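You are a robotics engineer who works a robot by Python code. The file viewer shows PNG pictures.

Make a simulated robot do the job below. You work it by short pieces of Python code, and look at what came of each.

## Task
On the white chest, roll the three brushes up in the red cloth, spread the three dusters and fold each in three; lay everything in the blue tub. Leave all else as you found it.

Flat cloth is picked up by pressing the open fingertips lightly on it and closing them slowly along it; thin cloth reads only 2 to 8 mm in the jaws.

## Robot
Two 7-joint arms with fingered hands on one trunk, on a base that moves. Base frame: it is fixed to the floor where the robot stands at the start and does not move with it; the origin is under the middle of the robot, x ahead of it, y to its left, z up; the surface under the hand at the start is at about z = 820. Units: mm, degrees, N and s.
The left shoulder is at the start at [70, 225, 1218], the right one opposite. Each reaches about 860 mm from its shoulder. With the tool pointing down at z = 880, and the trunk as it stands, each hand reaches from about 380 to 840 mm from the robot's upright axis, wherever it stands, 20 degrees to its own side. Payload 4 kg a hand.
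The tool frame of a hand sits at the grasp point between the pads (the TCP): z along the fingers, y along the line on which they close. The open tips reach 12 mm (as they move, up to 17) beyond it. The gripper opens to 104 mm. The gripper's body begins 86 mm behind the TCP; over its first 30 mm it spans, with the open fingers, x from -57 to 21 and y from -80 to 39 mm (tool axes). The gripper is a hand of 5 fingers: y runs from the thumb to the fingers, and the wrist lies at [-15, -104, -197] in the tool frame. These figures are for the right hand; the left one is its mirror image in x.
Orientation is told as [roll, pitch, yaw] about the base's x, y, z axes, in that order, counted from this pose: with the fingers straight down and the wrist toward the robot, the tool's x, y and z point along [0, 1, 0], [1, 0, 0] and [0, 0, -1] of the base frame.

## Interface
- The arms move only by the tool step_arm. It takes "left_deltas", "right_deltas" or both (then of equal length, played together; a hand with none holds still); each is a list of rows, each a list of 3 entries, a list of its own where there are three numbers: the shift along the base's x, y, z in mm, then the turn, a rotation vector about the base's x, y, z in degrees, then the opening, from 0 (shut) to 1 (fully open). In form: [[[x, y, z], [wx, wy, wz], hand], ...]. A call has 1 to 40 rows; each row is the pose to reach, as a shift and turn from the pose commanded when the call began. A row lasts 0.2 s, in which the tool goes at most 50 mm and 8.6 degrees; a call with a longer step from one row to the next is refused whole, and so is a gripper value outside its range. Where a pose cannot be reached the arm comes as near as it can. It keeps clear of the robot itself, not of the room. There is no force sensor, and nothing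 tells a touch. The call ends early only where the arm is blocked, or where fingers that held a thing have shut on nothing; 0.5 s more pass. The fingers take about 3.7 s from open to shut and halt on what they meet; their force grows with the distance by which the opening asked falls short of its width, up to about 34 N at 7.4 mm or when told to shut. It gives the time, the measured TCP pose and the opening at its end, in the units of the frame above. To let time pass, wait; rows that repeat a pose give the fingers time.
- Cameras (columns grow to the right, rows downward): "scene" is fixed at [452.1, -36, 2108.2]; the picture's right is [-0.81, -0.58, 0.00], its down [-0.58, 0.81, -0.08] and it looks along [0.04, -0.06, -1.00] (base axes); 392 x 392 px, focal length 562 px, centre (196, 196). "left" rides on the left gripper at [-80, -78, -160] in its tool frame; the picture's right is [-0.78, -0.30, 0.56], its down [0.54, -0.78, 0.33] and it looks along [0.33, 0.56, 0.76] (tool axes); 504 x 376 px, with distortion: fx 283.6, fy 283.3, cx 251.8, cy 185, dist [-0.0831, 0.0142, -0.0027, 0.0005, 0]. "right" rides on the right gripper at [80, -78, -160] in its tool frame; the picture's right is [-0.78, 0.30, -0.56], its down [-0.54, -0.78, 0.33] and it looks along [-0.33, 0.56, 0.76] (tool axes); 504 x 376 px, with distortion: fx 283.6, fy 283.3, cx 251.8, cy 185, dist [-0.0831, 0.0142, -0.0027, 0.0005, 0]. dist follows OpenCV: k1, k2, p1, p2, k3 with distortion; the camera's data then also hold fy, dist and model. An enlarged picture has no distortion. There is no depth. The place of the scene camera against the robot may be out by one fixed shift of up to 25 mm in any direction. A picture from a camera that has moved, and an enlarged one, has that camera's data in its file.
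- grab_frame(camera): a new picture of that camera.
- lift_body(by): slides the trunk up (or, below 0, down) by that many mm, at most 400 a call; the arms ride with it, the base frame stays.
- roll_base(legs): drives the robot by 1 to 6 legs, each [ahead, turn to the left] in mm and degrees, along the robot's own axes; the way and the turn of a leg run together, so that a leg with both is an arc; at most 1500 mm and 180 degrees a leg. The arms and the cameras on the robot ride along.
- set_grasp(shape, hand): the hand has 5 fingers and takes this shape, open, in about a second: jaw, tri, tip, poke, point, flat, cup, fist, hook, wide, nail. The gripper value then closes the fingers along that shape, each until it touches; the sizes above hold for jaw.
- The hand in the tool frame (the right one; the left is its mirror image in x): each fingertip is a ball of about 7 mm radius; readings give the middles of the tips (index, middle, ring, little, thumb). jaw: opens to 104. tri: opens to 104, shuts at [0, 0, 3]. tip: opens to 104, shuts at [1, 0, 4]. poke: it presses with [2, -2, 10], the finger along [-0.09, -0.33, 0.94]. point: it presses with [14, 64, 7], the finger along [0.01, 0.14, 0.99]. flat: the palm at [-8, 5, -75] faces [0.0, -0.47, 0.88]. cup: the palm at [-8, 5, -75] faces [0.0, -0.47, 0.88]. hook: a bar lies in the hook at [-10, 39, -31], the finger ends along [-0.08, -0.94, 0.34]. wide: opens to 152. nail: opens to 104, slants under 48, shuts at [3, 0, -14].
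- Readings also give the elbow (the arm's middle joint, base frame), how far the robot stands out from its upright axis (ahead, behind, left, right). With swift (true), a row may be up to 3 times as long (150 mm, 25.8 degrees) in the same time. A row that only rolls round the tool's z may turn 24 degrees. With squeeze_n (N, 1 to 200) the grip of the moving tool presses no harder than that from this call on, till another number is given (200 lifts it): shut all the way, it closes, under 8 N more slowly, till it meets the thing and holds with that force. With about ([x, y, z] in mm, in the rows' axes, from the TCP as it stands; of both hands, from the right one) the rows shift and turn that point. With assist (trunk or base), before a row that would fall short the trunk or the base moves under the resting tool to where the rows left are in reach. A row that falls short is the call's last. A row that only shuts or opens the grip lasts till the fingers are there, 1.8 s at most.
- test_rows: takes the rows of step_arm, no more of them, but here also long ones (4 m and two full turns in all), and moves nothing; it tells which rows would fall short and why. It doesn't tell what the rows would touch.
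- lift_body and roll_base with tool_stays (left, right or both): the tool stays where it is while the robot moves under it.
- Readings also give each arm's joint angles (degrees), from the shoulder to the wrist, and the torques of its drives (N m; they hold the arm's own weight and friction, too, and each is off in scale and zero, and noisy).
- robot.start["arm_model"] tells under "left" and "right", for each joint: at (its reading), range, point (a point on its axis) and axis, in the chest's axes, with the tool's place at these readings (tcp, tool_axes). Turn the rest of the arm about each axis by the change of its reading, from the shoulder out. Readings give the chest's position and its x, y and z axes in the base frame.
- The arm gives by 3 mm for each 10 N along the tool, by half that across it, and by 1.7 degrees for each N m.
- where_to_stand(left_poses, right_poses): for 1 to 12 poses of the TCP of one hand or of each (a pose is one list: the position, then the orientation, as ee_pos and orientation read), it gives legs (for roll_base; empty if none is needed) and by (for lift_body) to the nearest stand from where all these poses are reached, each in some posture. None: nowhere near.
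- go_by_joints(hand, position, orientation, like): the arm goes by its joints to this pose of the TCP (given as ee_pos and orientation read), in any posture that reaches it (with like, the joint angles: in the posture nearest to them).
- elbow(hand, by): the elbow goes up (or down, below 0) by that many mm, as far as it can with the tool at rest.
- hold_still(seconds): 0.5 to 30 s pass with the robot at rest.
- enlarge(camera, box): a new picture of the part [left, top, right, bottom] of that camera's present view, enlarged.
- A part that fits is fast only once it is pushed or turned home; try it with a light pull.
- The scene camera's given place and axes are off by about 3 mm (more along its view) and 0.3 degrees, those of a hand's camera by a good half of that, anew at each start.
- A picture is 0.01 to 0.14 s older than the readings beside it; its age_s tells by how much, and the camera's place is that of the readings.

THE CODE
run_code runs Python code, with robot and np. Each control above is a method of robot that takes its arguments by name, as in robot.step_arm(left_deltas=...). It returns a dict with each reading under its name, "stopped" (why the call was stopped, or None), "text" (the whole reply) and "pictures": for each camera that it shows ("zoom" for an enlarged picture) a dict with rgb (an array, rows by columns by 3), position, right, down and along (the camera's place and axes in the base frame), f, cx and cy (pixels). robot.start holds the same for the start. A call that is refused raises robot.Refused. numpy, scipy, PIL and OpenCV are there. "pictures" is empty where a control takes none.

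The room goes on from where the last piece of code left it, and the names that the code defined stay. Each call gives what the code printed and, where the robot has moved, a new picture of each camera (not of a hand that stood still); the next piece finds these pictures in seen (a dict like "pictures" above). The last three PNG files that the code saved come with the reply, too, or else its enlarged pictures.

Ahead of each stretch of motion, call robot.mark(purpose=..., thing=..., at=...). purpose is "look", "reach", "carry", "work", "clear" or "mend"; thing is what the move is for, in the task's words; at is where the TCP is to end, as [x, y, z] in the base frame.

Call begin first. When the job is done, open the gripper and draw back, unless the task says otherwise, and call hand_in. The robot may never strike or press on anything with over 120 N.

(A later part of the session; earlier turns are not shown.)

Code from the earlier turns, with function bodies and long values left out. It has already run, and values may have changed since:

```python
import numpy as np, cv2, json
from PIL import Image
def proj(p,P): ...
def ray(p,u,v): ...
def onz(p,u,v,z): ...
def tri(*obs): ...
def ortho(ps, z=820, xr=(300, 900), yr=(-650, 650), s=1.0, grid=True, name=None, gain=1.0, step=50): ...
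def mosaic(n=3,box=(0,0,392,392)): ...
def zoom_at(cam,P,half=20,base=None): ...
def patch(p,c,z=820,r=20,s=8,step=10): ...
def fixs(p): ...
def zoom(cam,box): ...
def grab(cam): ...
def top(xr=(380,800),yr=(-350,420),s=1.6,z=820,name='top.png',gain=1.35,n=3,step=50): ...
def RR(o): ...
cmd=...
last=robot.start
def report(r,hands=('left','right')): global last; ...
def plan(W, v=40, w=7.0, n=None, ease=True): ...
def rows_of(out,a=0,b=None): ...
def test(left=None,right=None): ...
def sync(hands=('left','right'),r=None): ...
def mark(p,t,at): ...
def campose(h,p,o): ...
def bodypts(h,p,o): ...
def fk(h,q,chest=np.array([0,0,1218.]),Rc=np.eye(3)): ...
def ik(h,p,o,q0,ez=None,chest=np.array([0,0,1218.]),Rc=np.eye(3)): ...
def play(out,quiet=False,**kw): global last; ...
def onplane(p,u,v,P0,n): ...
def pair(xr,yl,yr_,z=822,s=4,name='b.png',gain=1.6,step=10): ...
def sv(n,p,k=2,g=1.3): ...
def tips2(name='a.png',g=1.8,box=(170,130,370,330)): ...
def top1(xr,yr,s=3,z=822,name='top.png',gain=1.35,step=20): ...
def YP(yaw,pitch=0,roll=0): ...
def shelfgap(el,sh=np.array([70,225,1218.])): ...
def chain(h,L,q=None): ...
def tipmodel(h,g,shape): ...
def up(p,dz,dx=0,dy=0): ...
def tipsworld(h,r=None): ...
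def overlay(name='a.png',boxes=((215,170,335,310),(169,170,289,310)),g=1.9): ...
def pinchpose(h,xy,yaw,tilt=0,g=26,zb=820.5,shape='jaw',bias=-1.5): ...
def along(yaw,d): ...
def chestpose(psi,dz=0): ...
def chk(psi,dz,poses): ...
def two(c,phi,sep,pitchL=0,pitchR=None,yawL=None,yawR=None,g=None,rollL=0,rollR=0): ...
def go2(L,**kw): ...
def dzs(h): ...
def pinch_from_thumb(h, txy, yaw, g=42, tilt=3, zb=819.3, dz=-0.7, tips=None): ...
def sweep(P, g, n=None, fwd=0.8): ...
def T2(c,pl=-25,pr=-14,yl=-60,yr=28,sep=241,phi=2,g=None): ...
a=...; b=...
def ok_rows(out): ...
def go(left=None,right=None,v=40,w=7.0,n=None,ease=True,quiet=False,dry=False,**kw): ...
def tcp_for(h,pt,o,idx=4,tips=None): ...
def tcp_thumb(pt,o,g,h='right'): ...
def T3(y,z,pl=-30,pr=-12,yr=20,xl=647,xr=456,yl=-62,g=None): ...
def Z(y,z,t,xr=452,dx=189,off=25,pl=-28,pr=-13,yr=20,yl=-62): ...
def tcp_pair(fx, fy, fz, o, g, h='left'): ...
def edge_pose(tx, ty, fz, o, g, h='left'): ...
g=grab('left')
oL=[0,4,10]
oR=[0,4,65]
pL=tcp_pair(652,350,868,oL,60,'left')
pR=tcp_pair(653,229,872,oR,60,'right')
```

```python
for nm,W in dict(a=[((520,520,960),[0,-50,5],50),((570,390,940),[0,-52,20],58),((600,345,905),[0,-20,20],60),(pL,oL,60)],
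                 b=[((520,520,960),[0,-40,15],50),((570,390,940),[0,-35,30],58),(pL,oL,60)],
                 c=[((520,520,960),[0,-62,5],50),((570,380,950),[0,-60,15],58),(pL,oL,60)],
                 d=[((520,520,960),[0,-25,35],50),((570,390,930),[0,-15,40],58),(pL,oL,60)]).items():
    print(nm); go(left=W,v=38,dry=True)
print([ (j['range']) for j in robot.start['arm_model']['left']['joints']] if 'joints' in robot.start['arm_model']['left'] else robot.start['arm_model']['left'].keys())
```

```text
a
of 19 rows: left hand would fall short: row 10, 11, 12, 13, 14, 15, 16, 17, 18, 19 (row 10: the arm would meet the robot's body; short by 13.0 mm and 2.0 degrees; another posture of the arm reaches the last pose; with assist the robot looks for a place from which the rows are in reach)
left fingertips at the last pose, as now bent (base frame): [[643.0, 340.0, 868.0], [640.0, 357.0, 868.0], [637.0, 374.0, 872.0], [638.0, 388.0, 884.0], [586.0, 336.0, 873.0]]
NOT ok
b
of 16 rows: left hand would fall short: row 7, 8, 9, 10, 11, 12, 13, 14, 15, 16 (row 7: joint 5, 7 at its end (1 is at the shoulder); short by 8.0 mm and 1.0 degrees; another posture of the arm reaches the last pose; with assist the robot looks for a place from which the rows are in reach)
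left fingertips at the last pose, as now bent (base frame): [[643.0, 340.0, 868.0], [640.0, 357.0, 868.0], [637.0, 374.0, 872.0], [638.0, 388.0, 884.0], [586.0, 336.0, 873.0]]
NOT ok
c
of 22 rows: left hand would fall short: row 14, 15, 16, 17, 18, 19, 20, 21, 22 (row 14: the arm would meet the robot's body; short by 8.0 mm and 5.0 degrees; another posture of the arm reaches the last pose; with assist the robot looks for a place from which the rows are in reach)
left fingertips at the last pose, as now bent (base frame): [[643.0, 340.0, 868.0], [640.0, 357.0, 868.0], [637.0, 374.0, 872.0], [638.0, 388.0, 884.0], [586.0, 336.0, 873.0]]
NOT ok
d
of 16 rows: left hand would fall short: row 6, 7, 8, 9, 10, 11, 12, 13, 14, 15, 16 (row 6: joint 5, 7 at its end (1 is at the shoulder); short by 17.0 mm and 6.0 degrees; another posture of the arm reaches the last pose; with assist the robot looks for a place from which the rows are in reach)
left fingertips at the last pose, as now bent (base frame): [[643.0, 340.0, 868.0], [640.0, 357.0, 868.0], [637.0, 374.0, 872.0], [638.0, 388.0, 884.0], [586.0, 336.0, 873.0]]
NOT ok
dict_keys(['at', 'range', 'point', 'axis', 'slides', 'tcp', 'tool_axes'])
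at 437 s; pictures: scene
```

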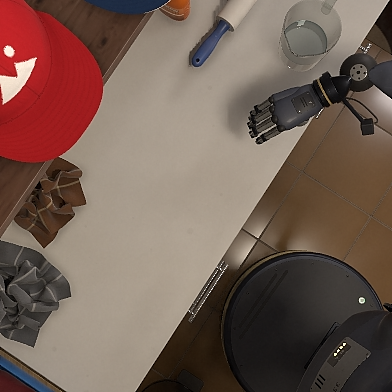

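```python
print(robot.start['arm_model']['left']['range'])
def dry(**k):
    W={h:k[h] for h in('left','right') if k.get(h)}; out=plan(W,k.get('v',38),7.0)
    N=len(next(iter(out.values()))[0]); idx=np.unique(np.linspace(0,N-1,min(N,40)).round().astype(int))
    r=robot.test_rows(**rows_of({h:(p[idx],q[idx],g[idx]) for h,(p,q,g) in out.items()})); t=r['text'].split('\n')[0]
    return N,t[:150]
for nm,W in dict(a=[((620,570,980),[0,-50,-5],50),((640,400,960),[0,-55,-5],58),(pL,oL,60)],
                 b=[((620,570,980),[0,-62,-5],50),((640,400,980),[0,-65,-5],58),(pL,oL,60)],
                 c=[((600,540,960),[0,-40,-20],50),((630,400,930),[0,-35,-20],58),(pL,oL,60)],
                 d=[((560,500,950),[0,-20,-40],50),((600,380,920),[0,-10,-40],58),(pL,oL,60)],
                 e=[((560,540,960),[0,-62,-15],50),((600,380,950),[0,-62,-10],58),(pL,oL,60)],
                 f=[((660,560,960),[0,-45,0],50),((660,400,940),[0,-45,10],58),(pL,oL,60)],
                 ).items():
    print(nm,dry(left=W))
```

```text
[[-66.0, 170.0], [-23.0, 147.0], [-147.0, 147.0], [2.0, 144.0], [-164.0, 164.0], [-115.0, 115.0], [-172.0, 172.0]]
a (21, 'every row is in reach')
b (25, 'every row is in reach')
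c (17, 'every row is in reach')
d (17, 'left hand would fall short: row 15, 16, 17 (row 15: joint 2, 7 at its end (1 is at the shoulder); short by 8.0 mm and 8.0 degrees; another posture of ')
e (23, 'every row is in reach')
f (21, 'left hand would fall short: row 13, 14, 15, 16, 17, 18, 19, 20, 21 (row 13: joint 2, 5 at its end (1 is at the shoulder); short by 7.0 mm and 2.0 degr')
at 437 s; pictures: scene
```

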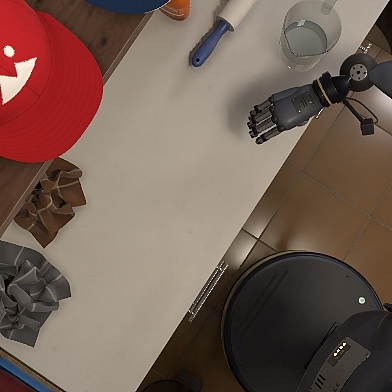

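```python
def play_watch(W,v=38,w=7.0,step=4,zmax=1140,**kw):
    out=plan(W,v,w); assert ok_rows(out); N=len(next(iter(out.values()))[0])
    for a in range(0,N,step):
        r=play({h:(p[a:a+step],q[a:a+step],g[a:a+step]) for h,(p,q,g) in out.items()},quiet=True,**kw)
        e=r['left_elbow']; print(a,e,np.round(r['left_joint angles']))
        if e[2]>zmax and e[1]>330: raise RuntimeError('elbow high')
print(chk(0,-100,{'left':[((500,560,955),[0,-35,-10]),((560,540,960),[0,-62,-15]),((580,460,955),[0,-62,-12]),((600,380,950),[0,-62,-10]),((608,360,910),[0,-30,0]),(pL,oL)]}))
mark('reach','near corners of the grey duster',pL)
go(left=[((560,545,962),[0,-60,-13],50)],right=[((520,-130,935),[0,-18,60],44)],v=38)
```

```text
[('l', [-30, 64, 44, 97, -76, 38, 143], 0.0, [14, 527, 995]), ('l', [3, 41, 34, 84, -63, 46, 108], 0.0, [98, 448, 876]), ('l', [-1, 37, 25, 98, -74, 29, 117], 0.0, [84, 431, 859]), ('l', [3, 26, 19, 107, -103, 26, 136], 0.0, [104, 377, 826]), ('l', [18, 17, 16, 112, -155, 68, 172], 0.0, [187, 328, 827]), ('l', [39, 15, 12, 91, -164, 99, 172], 35.6, [283, 313, 881])]
left pos [559.5, 545.7, 962.0] err [-0.5  0.7  0. ] ori [0.1, -59.9, -13.2] gap 49.1 elbow [73.0, 477.0, 905.0]
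   tips [[-5.9, 32.1, 4.5], [11.4, 31.8, 3.8], [27.9, 32.2, -0.1], [42.3, 34.1, -11.9], [0.2, -33.6, 3.3]] q [-3.5, 48.0, 29.3, 85.7, -54.3, 36.8, 105.9]
right pos [520.0, -130.1, 935.1] err [ 0.  -0.1  0.1] ori [0.2, -17.7, 60.1] gap 43.4 elbow [242.0, -502.0, 1063.0]
   tips [[6.3, 28.7, 4.2], [-11.4, 29.2, 4.4], [-26.5, 28.9, -0.3], [-43.4, 31.6, -12.0], [0.4, -30.0, 2.8]] q [69.6, 60.4, -69.8, 112.8, 93.7, -42.2, -14.5]
at 439 s; pictures: scene, right, left
```

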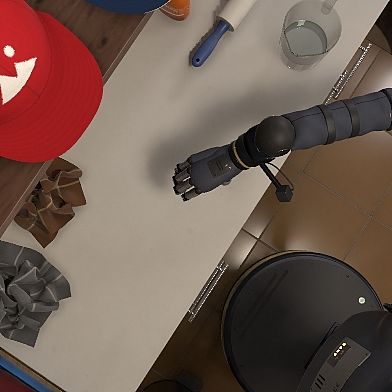

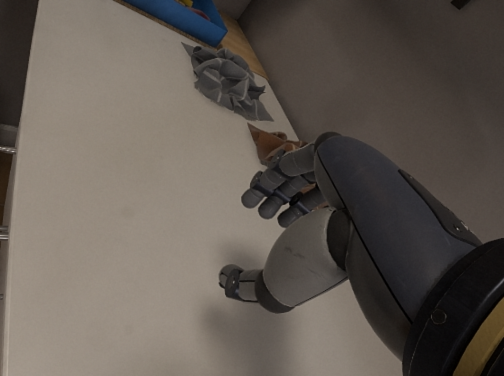

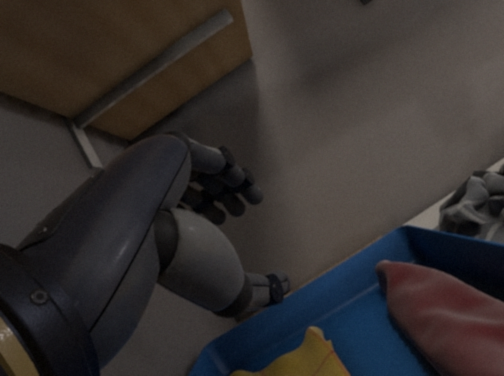

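```python
r=robot.elbow(hand='left',by=90); report(r,['left'])
print(chk(0,-100,{'left':[((570,500,958),[0,-58,-12]),((580,460,955),[0,-56,-10]),((590,420,950),[0,-54,-8]),((600,380,945),[0,-50,-5]),((608,360,910),[0,-25,0]),(pL,oL)]}))
print(dry(left=[((600,385,945),[0,-52,-5],56),(pL,oL,60)]))
```

```text
left pos [558.7, 545.5, 960.7] err [-1.3  0.5 -1.3] ori [-0.1, -59.7, -13.0] gap 49.1 elbow [46.0, 530.0, 993.0]
   tips [[-5.9, 32.1, 4.5], [11.4, 31.8, 3.8], [27.9, 32.2, -0.1], [42.3, 34.1, -11.9], [0.2, -33.6, 3.3]] q [-18.7, 66.3, 18.9, 85.7, -0.9, 26.5, 69.5]
[('l', [-18, 65, 17, 95, -2, 16, 69], 0.0, [47, 528, 987]), ('l', [-15, 65, 12, 102, -2, 5, 68], 0.0, [54, 525, 981]), ('l', [-9, 64, 5, 108, -3, -6, 67], 0.0, [68, 522, 972]), ('l', [1, 64, -6, 113, -1, -20, 64], 0.0, [93, 519, 969]), ('l', [26, 62, -24, 111, 33, -51, 40], 0.0, [159, 512, 981]), ('l', [48, 46, -34, 93, 42, -85, 34], 0.0, [256, 456, 973])]
(14, 'every row is in reach')
at 441 s; pictures: scene
```

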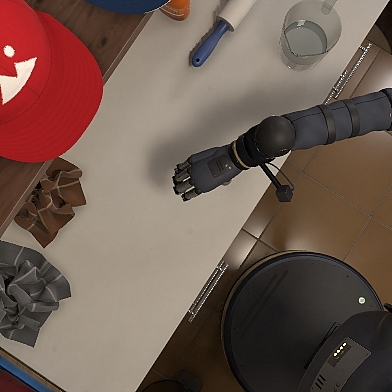

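```python
go(left=[((600,385,945),[0,-52,-5],56),(pL,oL,60)],right=[((590,70,920),[0,-8,63],52),(pR,oR,60)],v=36)
a=zoom('left',(180,120,380,320)); b=zoom('right',(124,120,324,320))
sv('a.png',a,k=2,g=1.8); sv('b.png',b,k=2,g=1.8)
A=ortho(grab('left'),z=823,xr=(590,700),yr=(300,400),s=5,gain=1.8,step=10); B=ortho(grab('right'),z=828,xr=(590,700),yr=(180,280),s=5,gain=1.8,step=10)
Image.fromarray(np.hstack([A,B])).save('c.png')
```

```text
left pos [614.4, 341.3, 873.5] err [-1.7  0.2 -1. ] ori [-0.2, 4.1, 9.9] gap 59.9 elbow [253.0, 469.0, 992.0]
   tips [[-5.7, 35.3, 3.5], [10.7, 36.1, 3.6], [28.2, 38.1, -0.3], [42.8, 40.0, -12.5], [-0.2, -37.9, 3.5]] q [51.7, 49.7, -41.1, 92.9, 46.1, -81.3, 37.3]
right pos [635.2, 196.9, 879.2] err [0.1 0.3 0.7] ori [0.2, 4.3, 65.0] gap 58.7 elbow [369.0, -85.0, 1094.0]
   tips [[5.8, 36.1, 4.0], [-11.4, 36.6, 4.2], [-27.5, 37.2, 0.0], [-42.0, 38.9, -12.1], [0.2, -38.1, 1.9]] q [84.6, -21.4, -81.7, 20.9, 92.9, -59.1, -26.8]
at 444 s; pictures: scene, right, left, a.png, b.png, c.png
```

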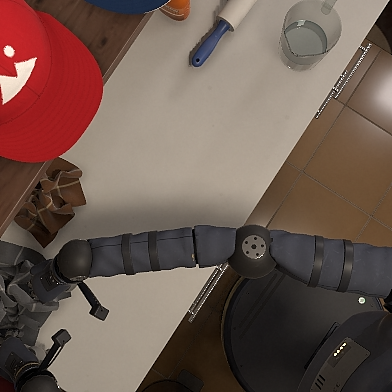

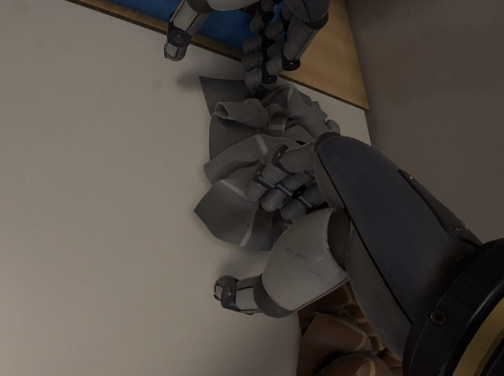

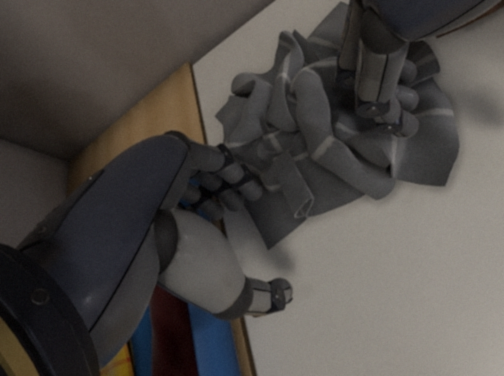

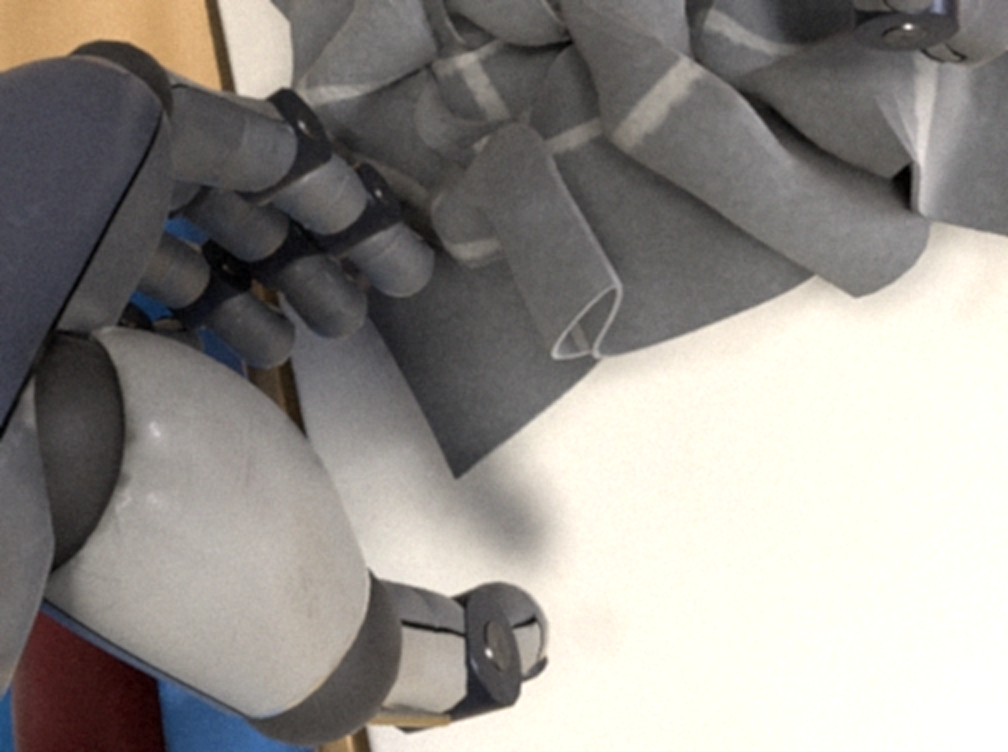

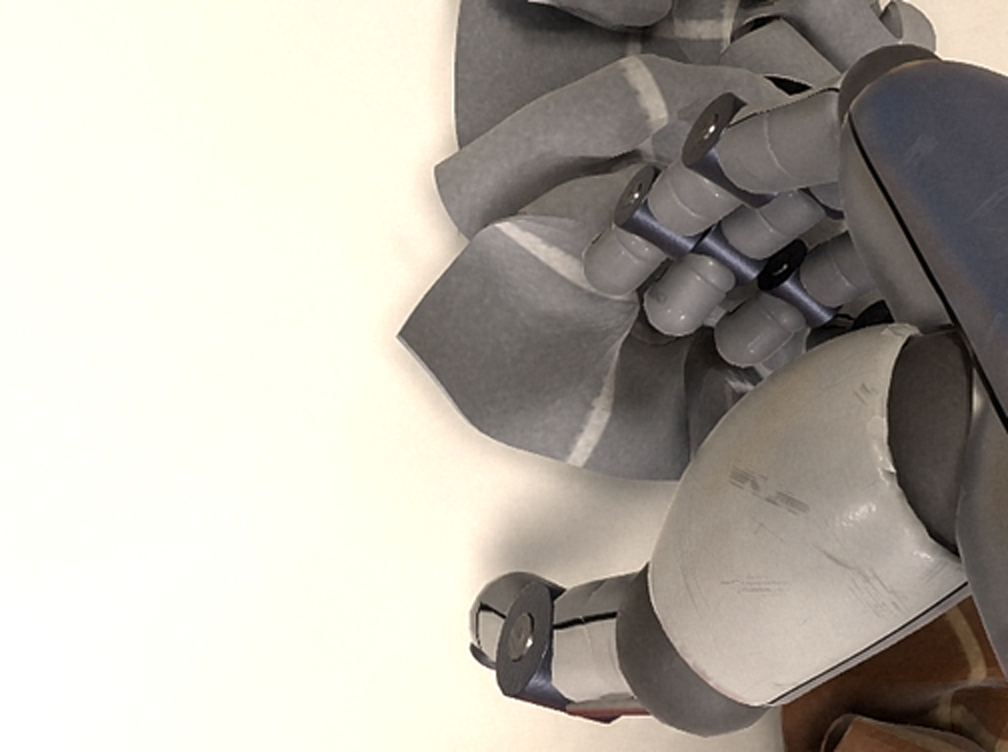

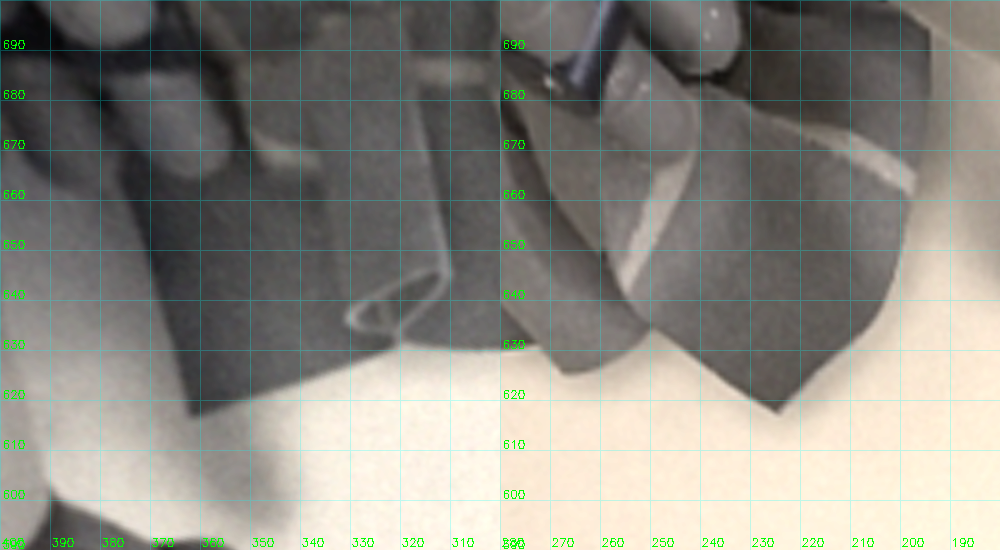

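```python
def P2(fl,fr,yl,yr,pl=4,pr=4,gl=60,gr=60):
    ol=[0,pl,yl]; orr=[0,pr,yr]
    return (tcp_pair(*fl,ol,gl,'left'),ol,gl),(tcp_pair(*fr,orr,gr,'right'),orr,gr)
mark('work','spread the grey duster',(560,335,835))
go2([P2((648,348,827.6),(646,227,826.6),10,65)],v=14,quiet=True)
print(np.array(last['left_ee_pos'])-cmd['left']['p'],np.array(last['right_ee_pos'])-cmd['right']['p'])
print(tipsworld('left').round(1),tipsworld('right').round(1))
go2([P2((590,345,827.6),(590,195,826.6),8,62)],v=14)
print(tipsworld('left').round(1),tipsworld('right').round(1))
sv('a.png',zoom('left',(180,120,380,320)),k=2,g=1.8); sv('b.png',zoom('right',(124,120,324,320)),k=2,g=1.8)
```

```text
[-0.65818899  0.47607755  1.10758373] [0.27605774 0.71982558 2.20758373]
[[648.7 340.6 828.7]
 [644.8 356.3 829.2]
 [644.  373.9 832.9]
 [644.2 388.8 844.9]
 [574.  332.8 834.2]] [[638.2 230.1 828.8]
 [654.  223.3 828.6]
 [669.  217.3 832.7]
 [683.2 213.5 844.7]
 [612.1 160.8 836.1]]
left pos [552.5, 337.7, 835.1] err [-1.3  0.3  1. ] ori [-0.3, 3.8, 8.2] gap 60.7 elbow [199.0, 501.0, 990.0]
   tips [[-5.4, 37.3, 4.1], [11.7, 36.9, 4.5], [28.2, 38.1, -0.3], [42.8, 40.0, -12.5], [-0.2, -37.9, 3.5]] q [40.7, 58.7, -40.6, 106.5, 46.2, -75.9, 44.1]
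right pos [570.1, 164.3, 835.1] err [-0.4  0.7  2. ] ori [0.2, 3.6, 62.0] gap 59.2 elbow [396.0, -197.0, 1069.0]
   tips [[6.2, 37.0, 4.3], [-11.4, 36.6, 4.2], [-27.5, 37.2, 0.0], [-42.0, 38.9, -12.1], [0.2, -38.1, 1.9]] q [81.5, -1.1, -91.9, 64.1, 80.6, -51.4, 4.9]
[[589.8 337.6 828.6]
 [587.  354.5 828.1]
 [586.1 371.  832.7]
 [586.7 385.9 844.7]
 [514.9 332.1 834.1]] [[581.8 199.6 828.5]
 [597.2 191.  828.6]
 [611.8 184.2 832.7]
 [625.8 179.5 844.6]
 [552.  130.7 835.6]]
at 448 s; pictures: scene, right, left, a.png, b.png
```

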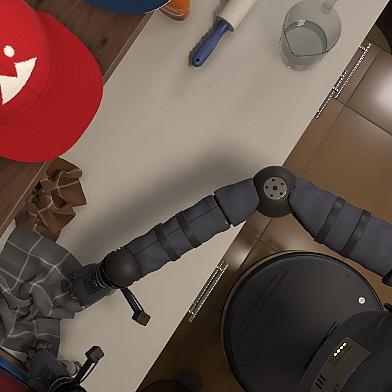

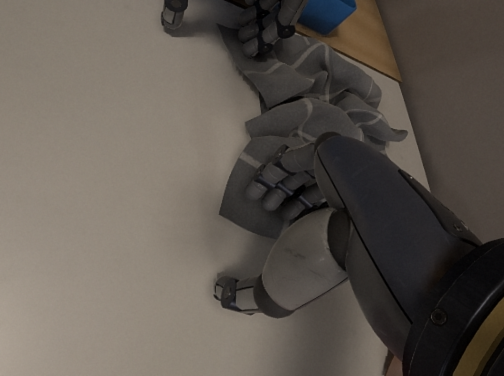

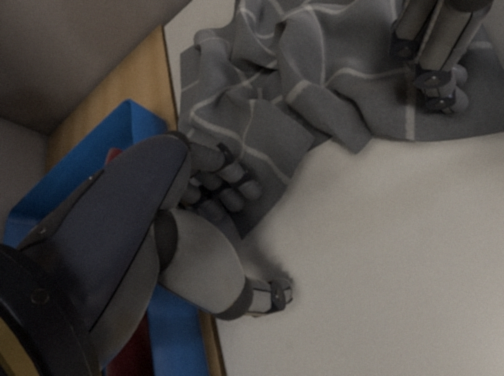

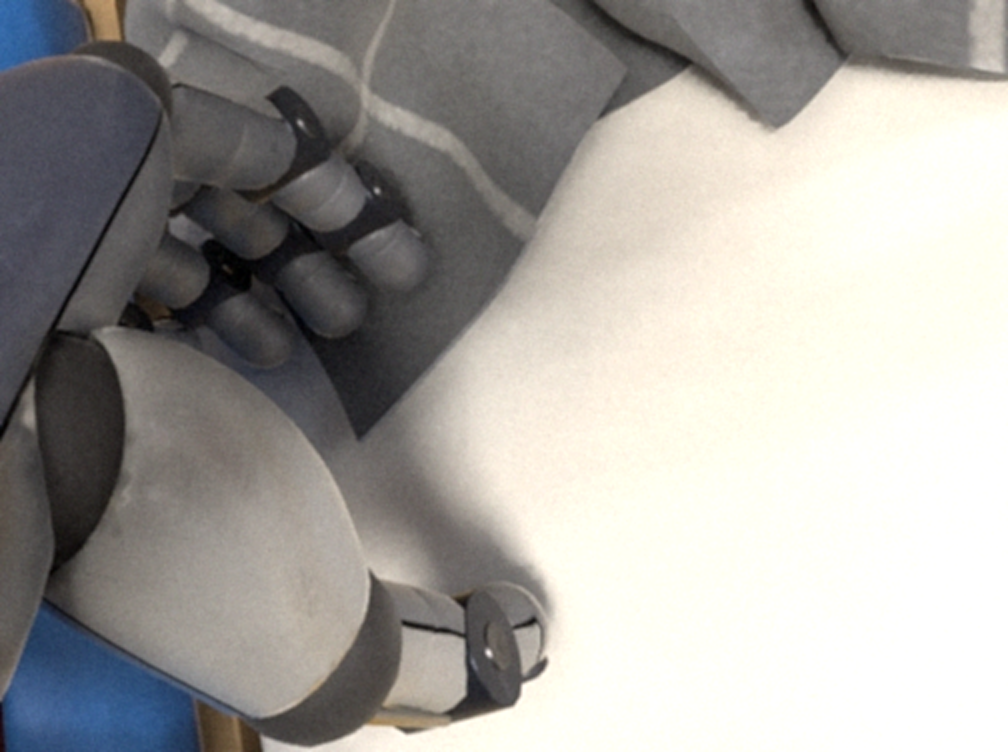

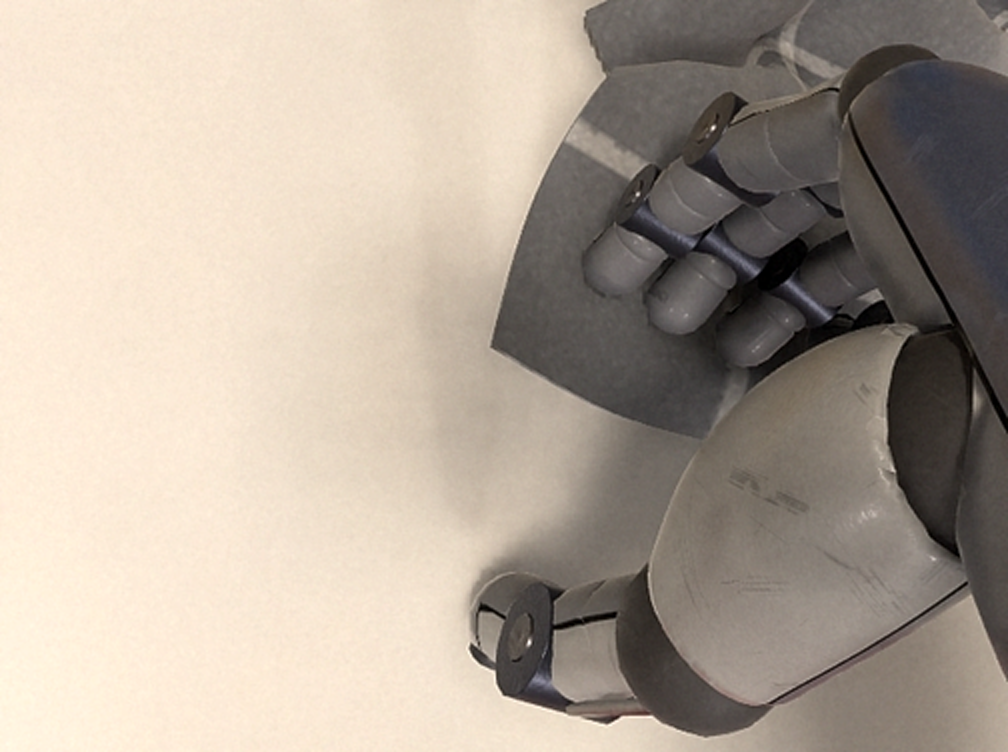

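```python
mark('work','spread the grey duster',(400,335,815))
W=[P2((500,345,827.6),(500,182,827),6,52),P2((441,344,827.6),(425,176,827),6,45),P2((427,343,827.8),(416,169,827.2),6,45,pl=-33,pr=-33)]
go2(W,v=[22,20,14],w=6)
print(tipsworld('left').round(1),tipsworld('right').round(1))
sv('a.png',zoom('left',(180,120,380,320)),k=2,g=1.8); sv('b.png',zoom('right',(124,120,324,320)),k=2,g=1.8)
top1((340,800),(60,420),s=2,z=822,name='c.png',step=20,gain=1.7)
```

```text
left pos [392.6, 337.5, 811.0] err [-1.4  0.5  0.2] ori [-0.2, -33.1, 6.1] gap 61.2 elbow [79.0, 555.0, 1101.0]
   tips [[-5.4, 37.3, 4.1], [10.9, 37.5, 3.8], [28.2, 38.1, -0.3], [42.8, 40.0, -12.5], [-0.2, -37.9, 3.5]] q [4.5, 89.7, -61.8, 139.3, -42.4, -63.8, 118.1]
right pos [390.6, 147.0, 811.5] err [-0.  -0.1  1.3] ori [0.2, -33.0, 45.0] gap 59.4 elbow [361.0, -292.0, 975.0]
   tips [[6.2, 37.0, 4.3], [-11.4, 36.6, 4.2], [-27.5, 37.2, 0.0], [-42.0, 38.9, -12.1], [0.2, -38.1, 1.9]] q [64.7, 15.1, -109.0, 119.8, -15.9, -65.1, 90.0]
[[426.5 335.7 828. ]
 [424.8 351.9 828.3]
 [421.2 368.9 832. ]
 [414.7 382.9 843.2]
 [363.  334.1 787.4]] [[409.8 175.  828.1]
 [422.  162.3 827.9]
 [432.1 149.7 831.7]
 [438.8 135.7 842.7]
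 [368.6 125.3 789.2]]
at 451 s; pictures: scene, right, left, a.png, b.png, c.png
```

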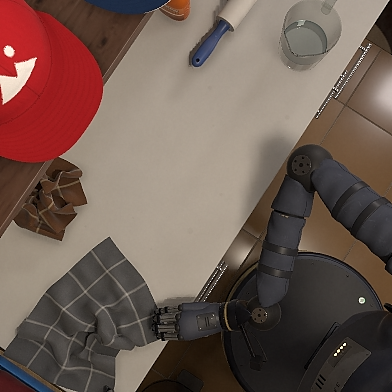

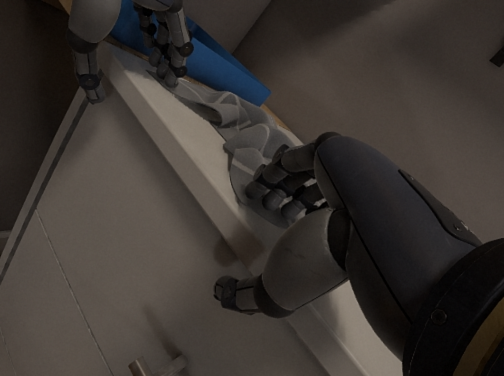

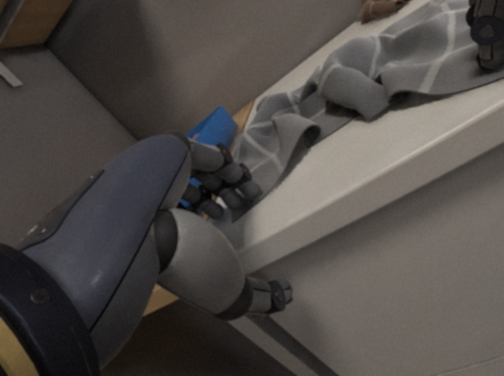

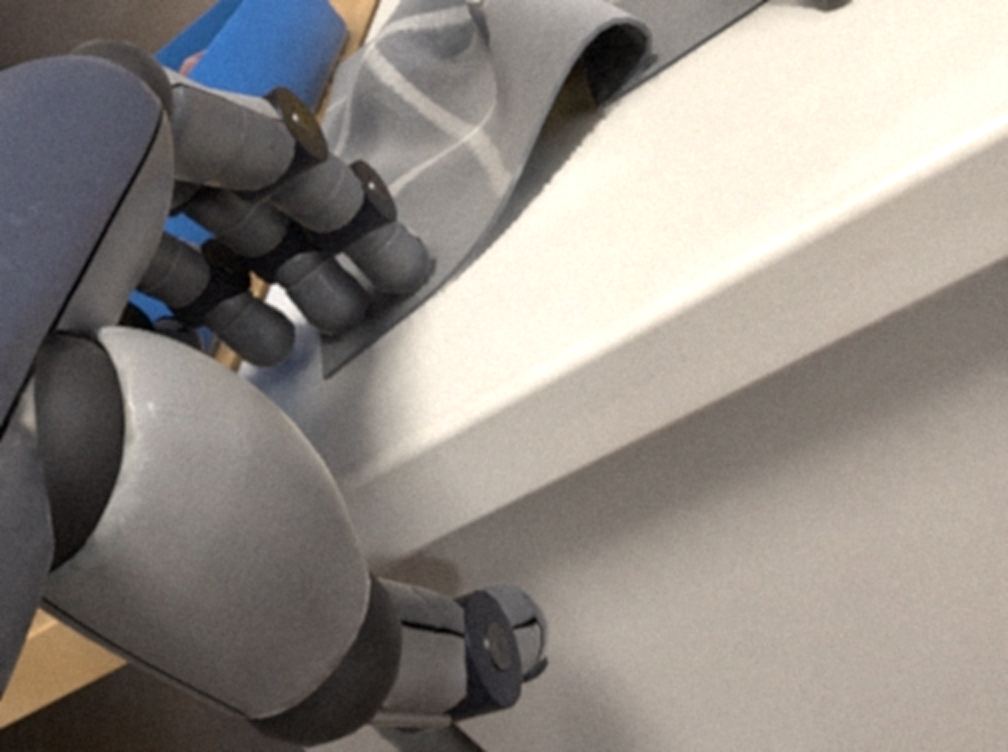

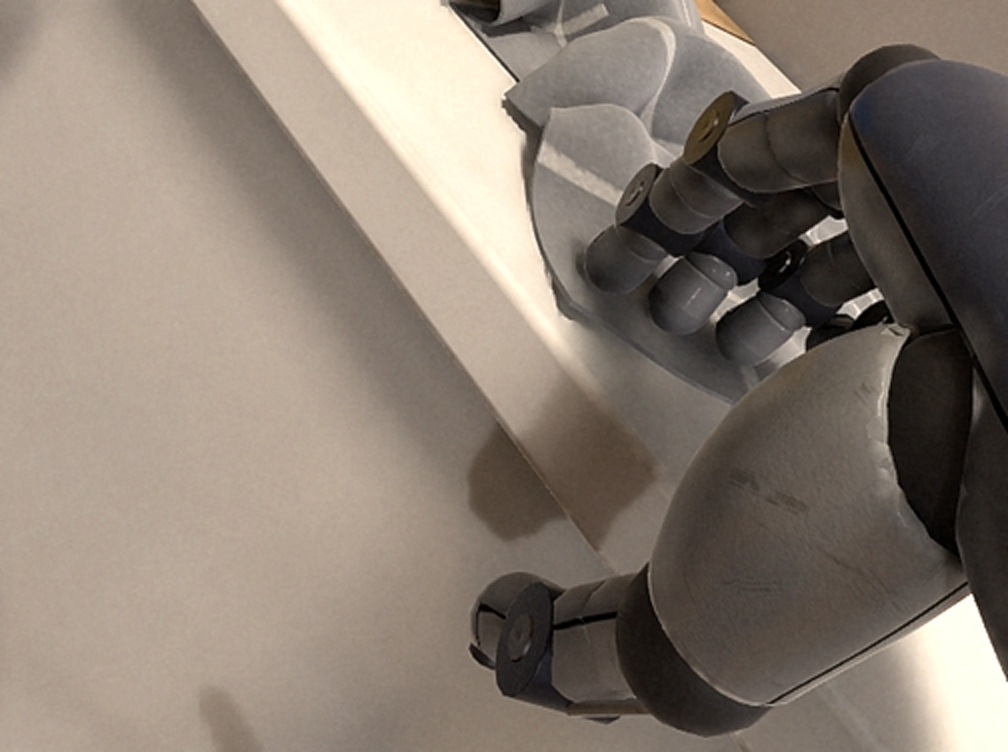

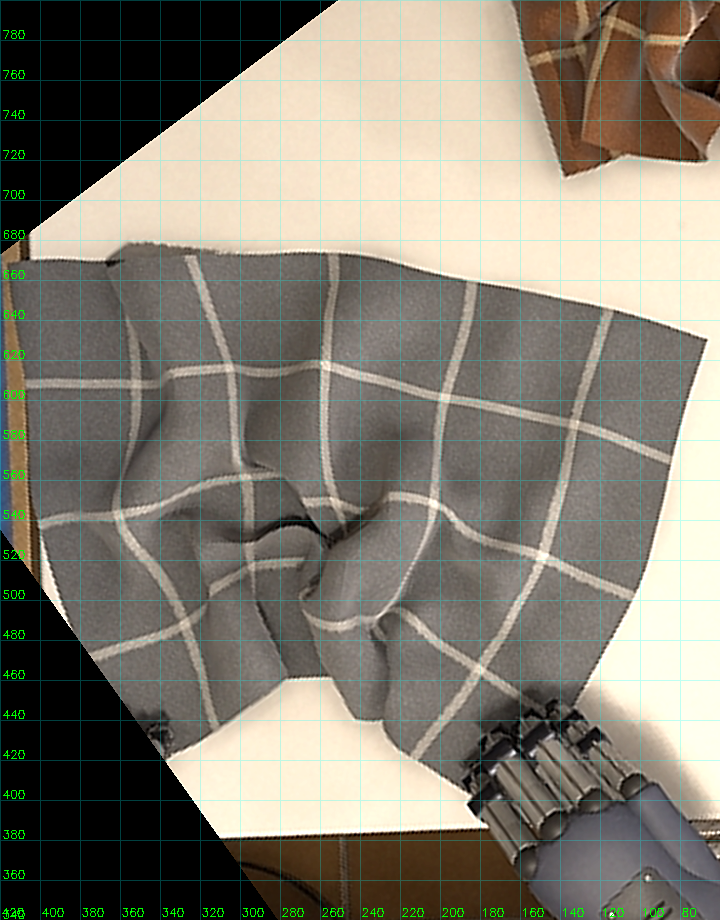

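```python
mark('work','spread the grey duster',(410,0,835))
W=[P2((427,343,827.6),(420,125,827),0,45,pl=4,pr=4),P2((422,342,827.6),(424,25,827),-28,70)]
go2(W,v=[16,20],w=6)
print(tipsworld('left').round(1),tipsworld('right').round(1))
top((340,800),(-80,420),s=2,z=822,name='c.png',step=20,gain=1.7,n=2);
sv('a.png',grab('left'),k=2,g=1.8); sv('b.png',grab('right'),k=2,g=1.8)
```

```text
['stopped in row 12 (left hand): the arm was blocked; the commanded pose is now the measured one']
left pos [391.2, 344.9, 835.0] err [  3.  -12.2   0.9] ori [-1.1, 2.7, -17.9] gap 60.8 elbow [73.0, 553.0, 1163.0]
   tips [[-5.4, 37.3, 4.1], [11.0, 37.5, 4.0], [28.2, 38.1, -0.3], [42.8, 40.0, -12.5], [-0.2, -37.9, 3.5]] q [14.4, 99.5, -38.0, 131.3, 62.6, -35.2, 33.6]
right pos [401.0, 39.3, 834.4] err [-8.  48.2  0.9] ori [0.2, 3.7, 61.1] gap 58.7 elbow [376.0, -351.0, 1110.0]
   tips [[6.1, 35.9, 3.6], [-11.0, 35.5, 4.5], [-27.5, 37.2, 0.0], [-42.0, 38.9, -12.1], [0.2, -38.1, 1.9]] q [89.4, 26.0, -105.0, 119.6, 58.8, -50.7, 44.3]
Traceback (most recent call last):
  File "code149", line 3, in <module>
    go2(W,v=[16,20],w=6)
    ~~~^^^^^^^^^^^^^^^^^
  File "code62", line 5, in go2
    def go2(L,**kw): return go(left=[a for a,b in L],right=[b for a,b in L],**kw)
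                            ~~^^^^^^^^^^^^^^^^^^^^^^^^^^^^^^^^^^^^^^^^^^^^^^^^^^^
  File "code96", line 12, in go
    return play(out,quiet,**kw)
  File "code21", line 11, in play
    r2=dict(r); r2['stopped']=None; report(r2,list(out)); sync(list(out),r); raise RuntimeError('stopped')
                                                                             ^^^^^^^^^^^^^^^^^^^^^^^^^^^^^
RuntimeError: stopped
at 455 s; pictures: scene, right, left
```

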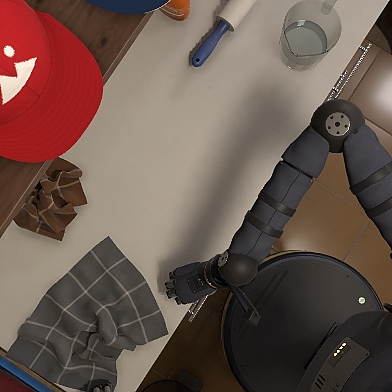

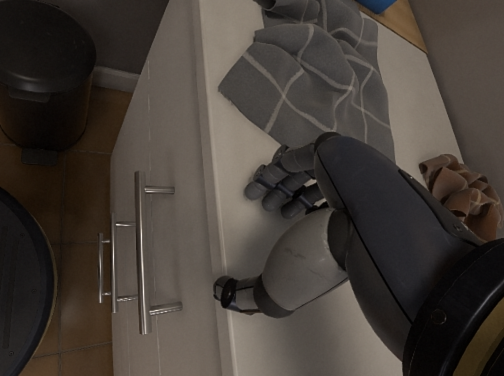

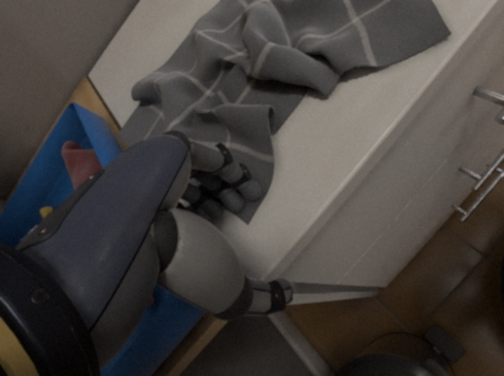

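```python
mark('mend','left elbow under the wall shelf',last['left_ee_pos'])
print(last['left_joint torques'])
r=robot.elbow(hand='left',by=-150); report(r); sync()
print(tipsworld('left').round(1),tipsworld('right').round(1))
top((340,900),(-80,420),s=1.8,z=822,name='c.png',step=20,gain=1.7,n=2);
sv('a.png',grab('left'),k=2,g=1.8); sv('b.png',grab('right'),k=2,g=1.8)
```

```text
[6.36, 11.84, 6.28, 0.47, -0.14, 0.49, -0.04]
left pos [390.9, 344.8, 835.2] err [-0.3 -0.1  0.2] ori [-1.1, 2.8, -17.8] gap 60.7 elbow [60.0, 555.0, 1131.0]
   tips [[-5.4, 37.3, 4.1], [11.0, 37.5, 4.0], [28.2, 38.1, -0.3], [42.8, 40.0, -12.5], [-0.2, -37.9, 3.5]] q [52.3, 96.0, -71.9, 131.4, 64.3, -41.2, 28.6]
right pos [401.1, 39.0, 834.5] err [ 0.1 -0.3  0.1] ori [0.2, 3.7, 61.1] gap 59.0 elbow [376.0, -351.0, 1110.0]
   tips [[7.1, 36.9, 2.9], [-11.4, 36.8, 3.4], [-27.5, 37.2, 0.0], [-42.0, 38.9, -12.1], [0.2, -38.1, 1.9]] q [89.7, 26.0, -104.9, 119.7, 59.2, -50.8, 44.2]
[[424.5 328.3 829.4]
 [429.7 343.8 829.2]
 [435.7 360.  833.1]
 [442.6 373.4 844.9]
 [354.6 356.2 833.6]] [[412.6  74.5 829.2]
 [428.7  65.5 828.7]
 [443.1  58.2 832. ]
 [457.   53.3 843.9]
 [382.5   5.7 835.1]]
at 458 s; pictures: scene, c.png, a.png, b.png
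```

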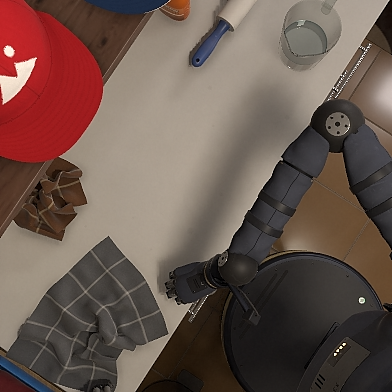

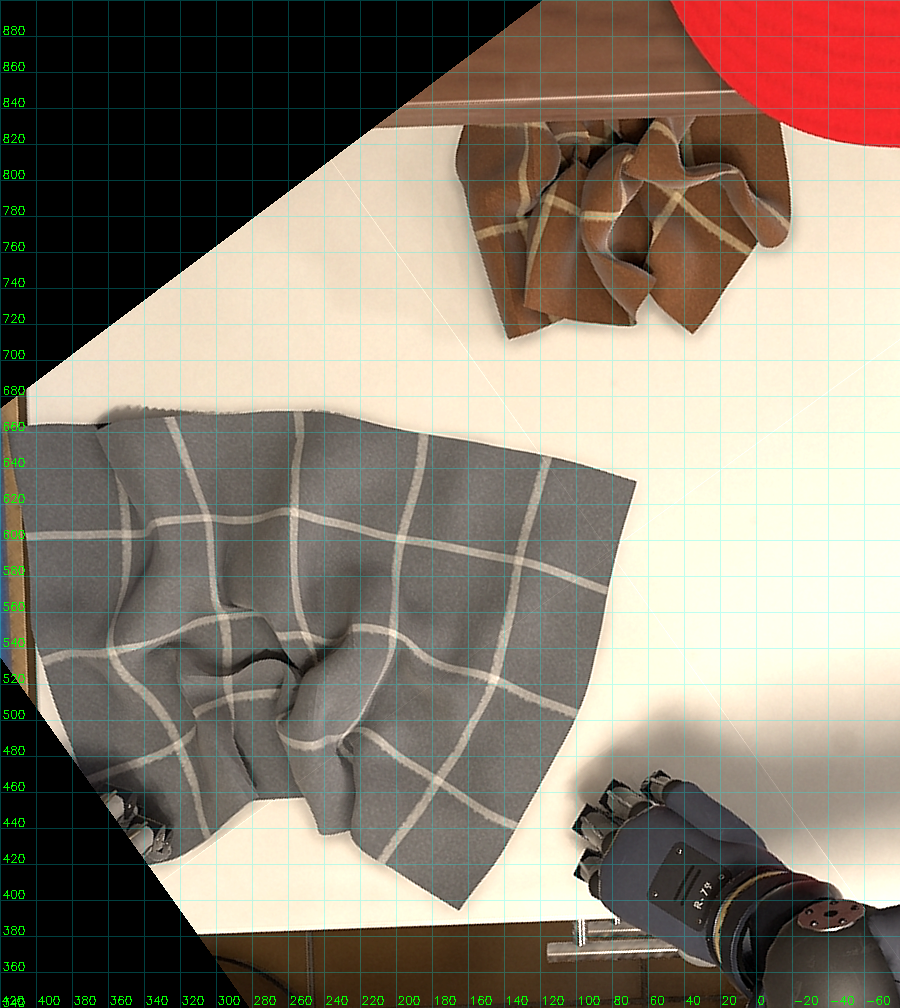

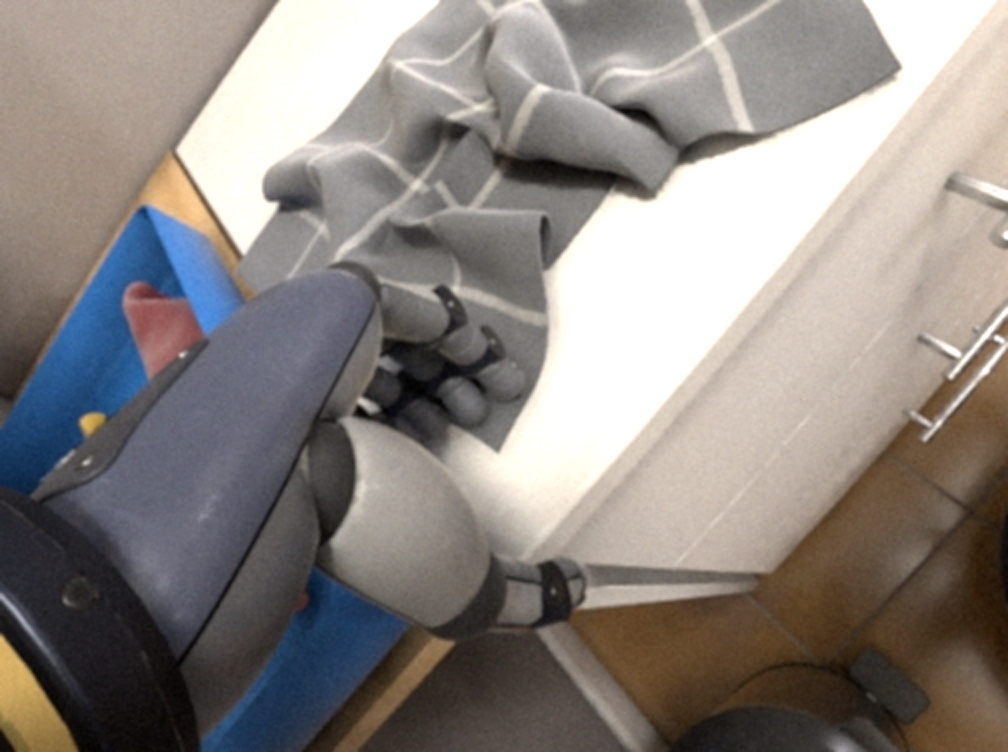

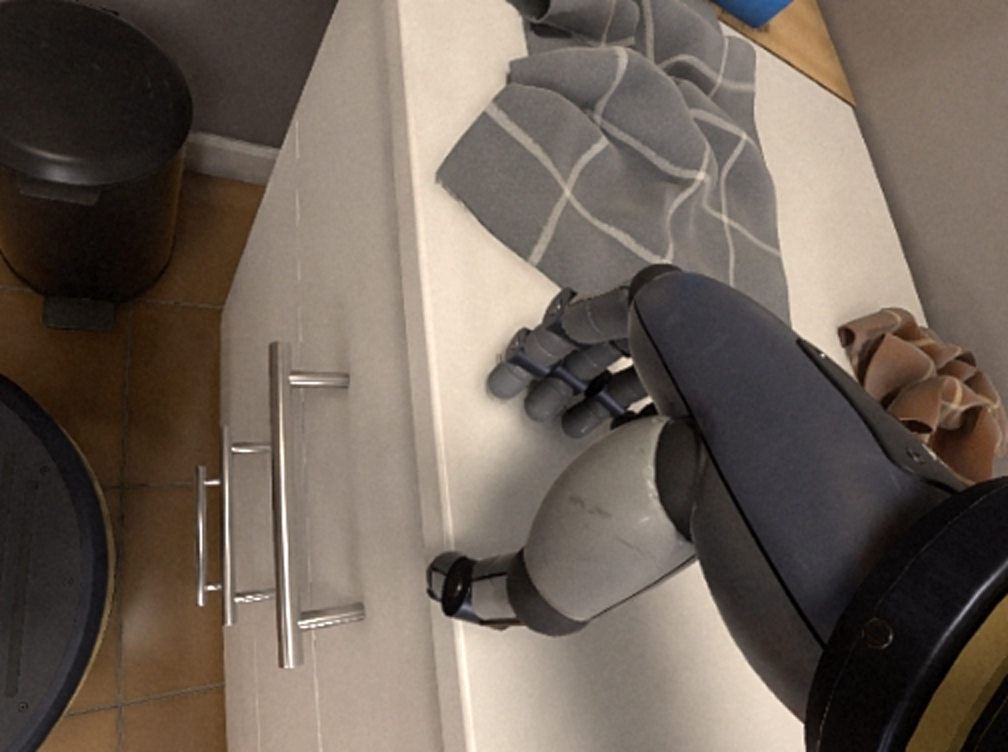

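```python
oL=[0,-33,-33]; pL=tcp_pair(429,168,858,oL,68,'left')
pR,oR=pinch_from_thumb('right',(601,72),75,g=40,tilt=2,zb=820,dz=-0.8)
print(pL,pR,oR)
mark('reach','short side of the grey duster',pL)
go(left=[((392,335,852),[0,-12,-20],62),((396,275,858),[0,-28,-27],66)],right=[((410,40,860),[0,3,62],56),((500,60,868),[0,2,68],48)],v=22)
```

```text
[396.80787709 185.92490083 838.77722307] [607.96220796  98.3743536  830.80179504] [-2, -0.42739747520378674, 75]
left pos [395.8, 274.5, 857.5] err [-0.2 -0.5 -0.5] ori [-0.1, -27.8, -27.0] gap 64.1 elbow [18.0, 552.0, 1107.0]
   tips [[-5.9, 39.1, 3.8], [11.5, 40.2, 3.2], [28.0, 40.5, 0.4], [42.4, 42.8, -11.7], [0.6, -40.8, 2.5]] q [87.5, 101.7, -121.8, 139.4, -11.3, -14.7, 80.6]
right pos [499.9, 60.1, 868.6] err [-0.1  0.1  0.6] ori [0.3, 1.9, 68.0] gap 47.9 elbow [385.0, -328.0, 1125.0]
   tips [[6.5, 30.5, 4.0], [-10.9, 31.0, 3.6], [-27.9, 32.2, -0.1], [-41.6, 33.9, -11.9], [-0.2, -30.6, 2.8]] q [92.4, 21.7, -101.1, 97.8, 84.6, -44.8, 11.1]
at 460 s; pictures: scene, right, left
```

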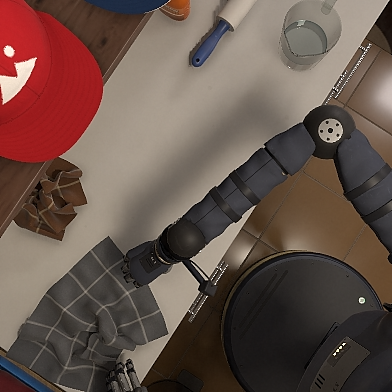

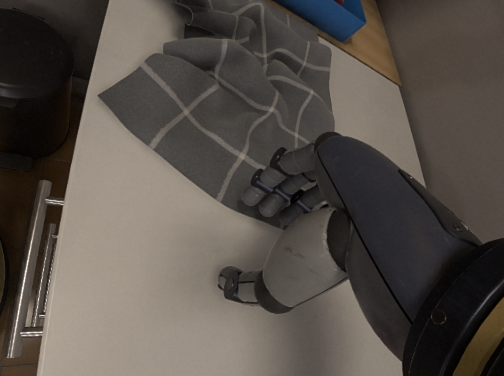

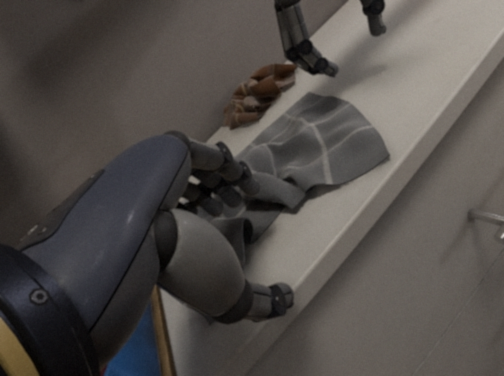

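```python
print(chk(0,-100,{'left':[((396,245,850),[0,-30,-29]),((396,215,845),[0,-32,-31]),(pL,oL)]}))
go(left=[(pL,oL,68)],right=[(up(pR,18),oR,40)],v=24)
A=ortho(grab('left'),z=823,xr=(370,480),yr=(120,220),s=5,gain=1.8,step=10); B=ortho(grab('right'),z=823,xr=(560,670),yr=(40,140),s=5,gain=1.8,step=10)
Image.fromarray(np.hstack([A,B])).save('c.png')
sv('a.png',zoom('left',(180,120,380,320)),k=2,g=1.8); sv('b.png',zoom('right',(124,120,324,320)),k=2,g=1.8)
print(tipsworld('left').round(1),tipsworld('right').round(1))
```

```text
[('l', [92, 97, -132, 140, -30, -20, 97], 0.0, [47, 555, 1104]), ('l', [90, 90, -134, 140, -42, -27, 107], 0.0, [87, 555, 1104]), ('l', [87, 82, -134, 140, -45, -33, 110], 0.0, [129, 550, 1101])]
left pos [397.1, 185.4, 838.8] err [ 0.3 -0.5  0. ] ori [0.0, -33.2, -33.0] gap 65.3 elbow [122.0, 551.0, 1094.0]
   tips [[-6.9, 40.3, 3.9], [11.0, 40.7, 2.2], [27.3, 41.8, 0.0], [42.2, 42.3, -12.4], [0.6, -40.8, 2.5]] q [78.4, 82.9, -124.4, 140.6, -43.1, -32.2, 107.5]
right pos [607.6, 98.4, 848.4] err [-0.4  0.  -0.4] ori [-2.1, -0.3, 75.4] gap 40.1 elbow [399.0, -249.0, 1082.0]
   tips [[5.9, 27.0, 3.8], [-10.6, 27.7, 4.4], [-26.3, 28.0, 0.1], [-42.1, 30.3, -12.0], [-0.1, -27.4, 2.7]] q [84.3, 7.8, -93.8, 63.1, 100.7, -48.0, -26.2]
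[[423.4 160.1 857.6]
 [432.7 175.4 859.2]
 [441.3 189.2 861.7]
 [444.1 205.2 872.3]
 [369.9 203.8 814.4]] [[608.8 126.  844.5]
 [625.  122.5 844.5]
 [640.1 118.9 849.4]
 [655.5 117.2 862.1]
 [600.9  71.8 845.6]]
at 462 s; pictures: scene, right, left, c.png, a.png, b.png
```

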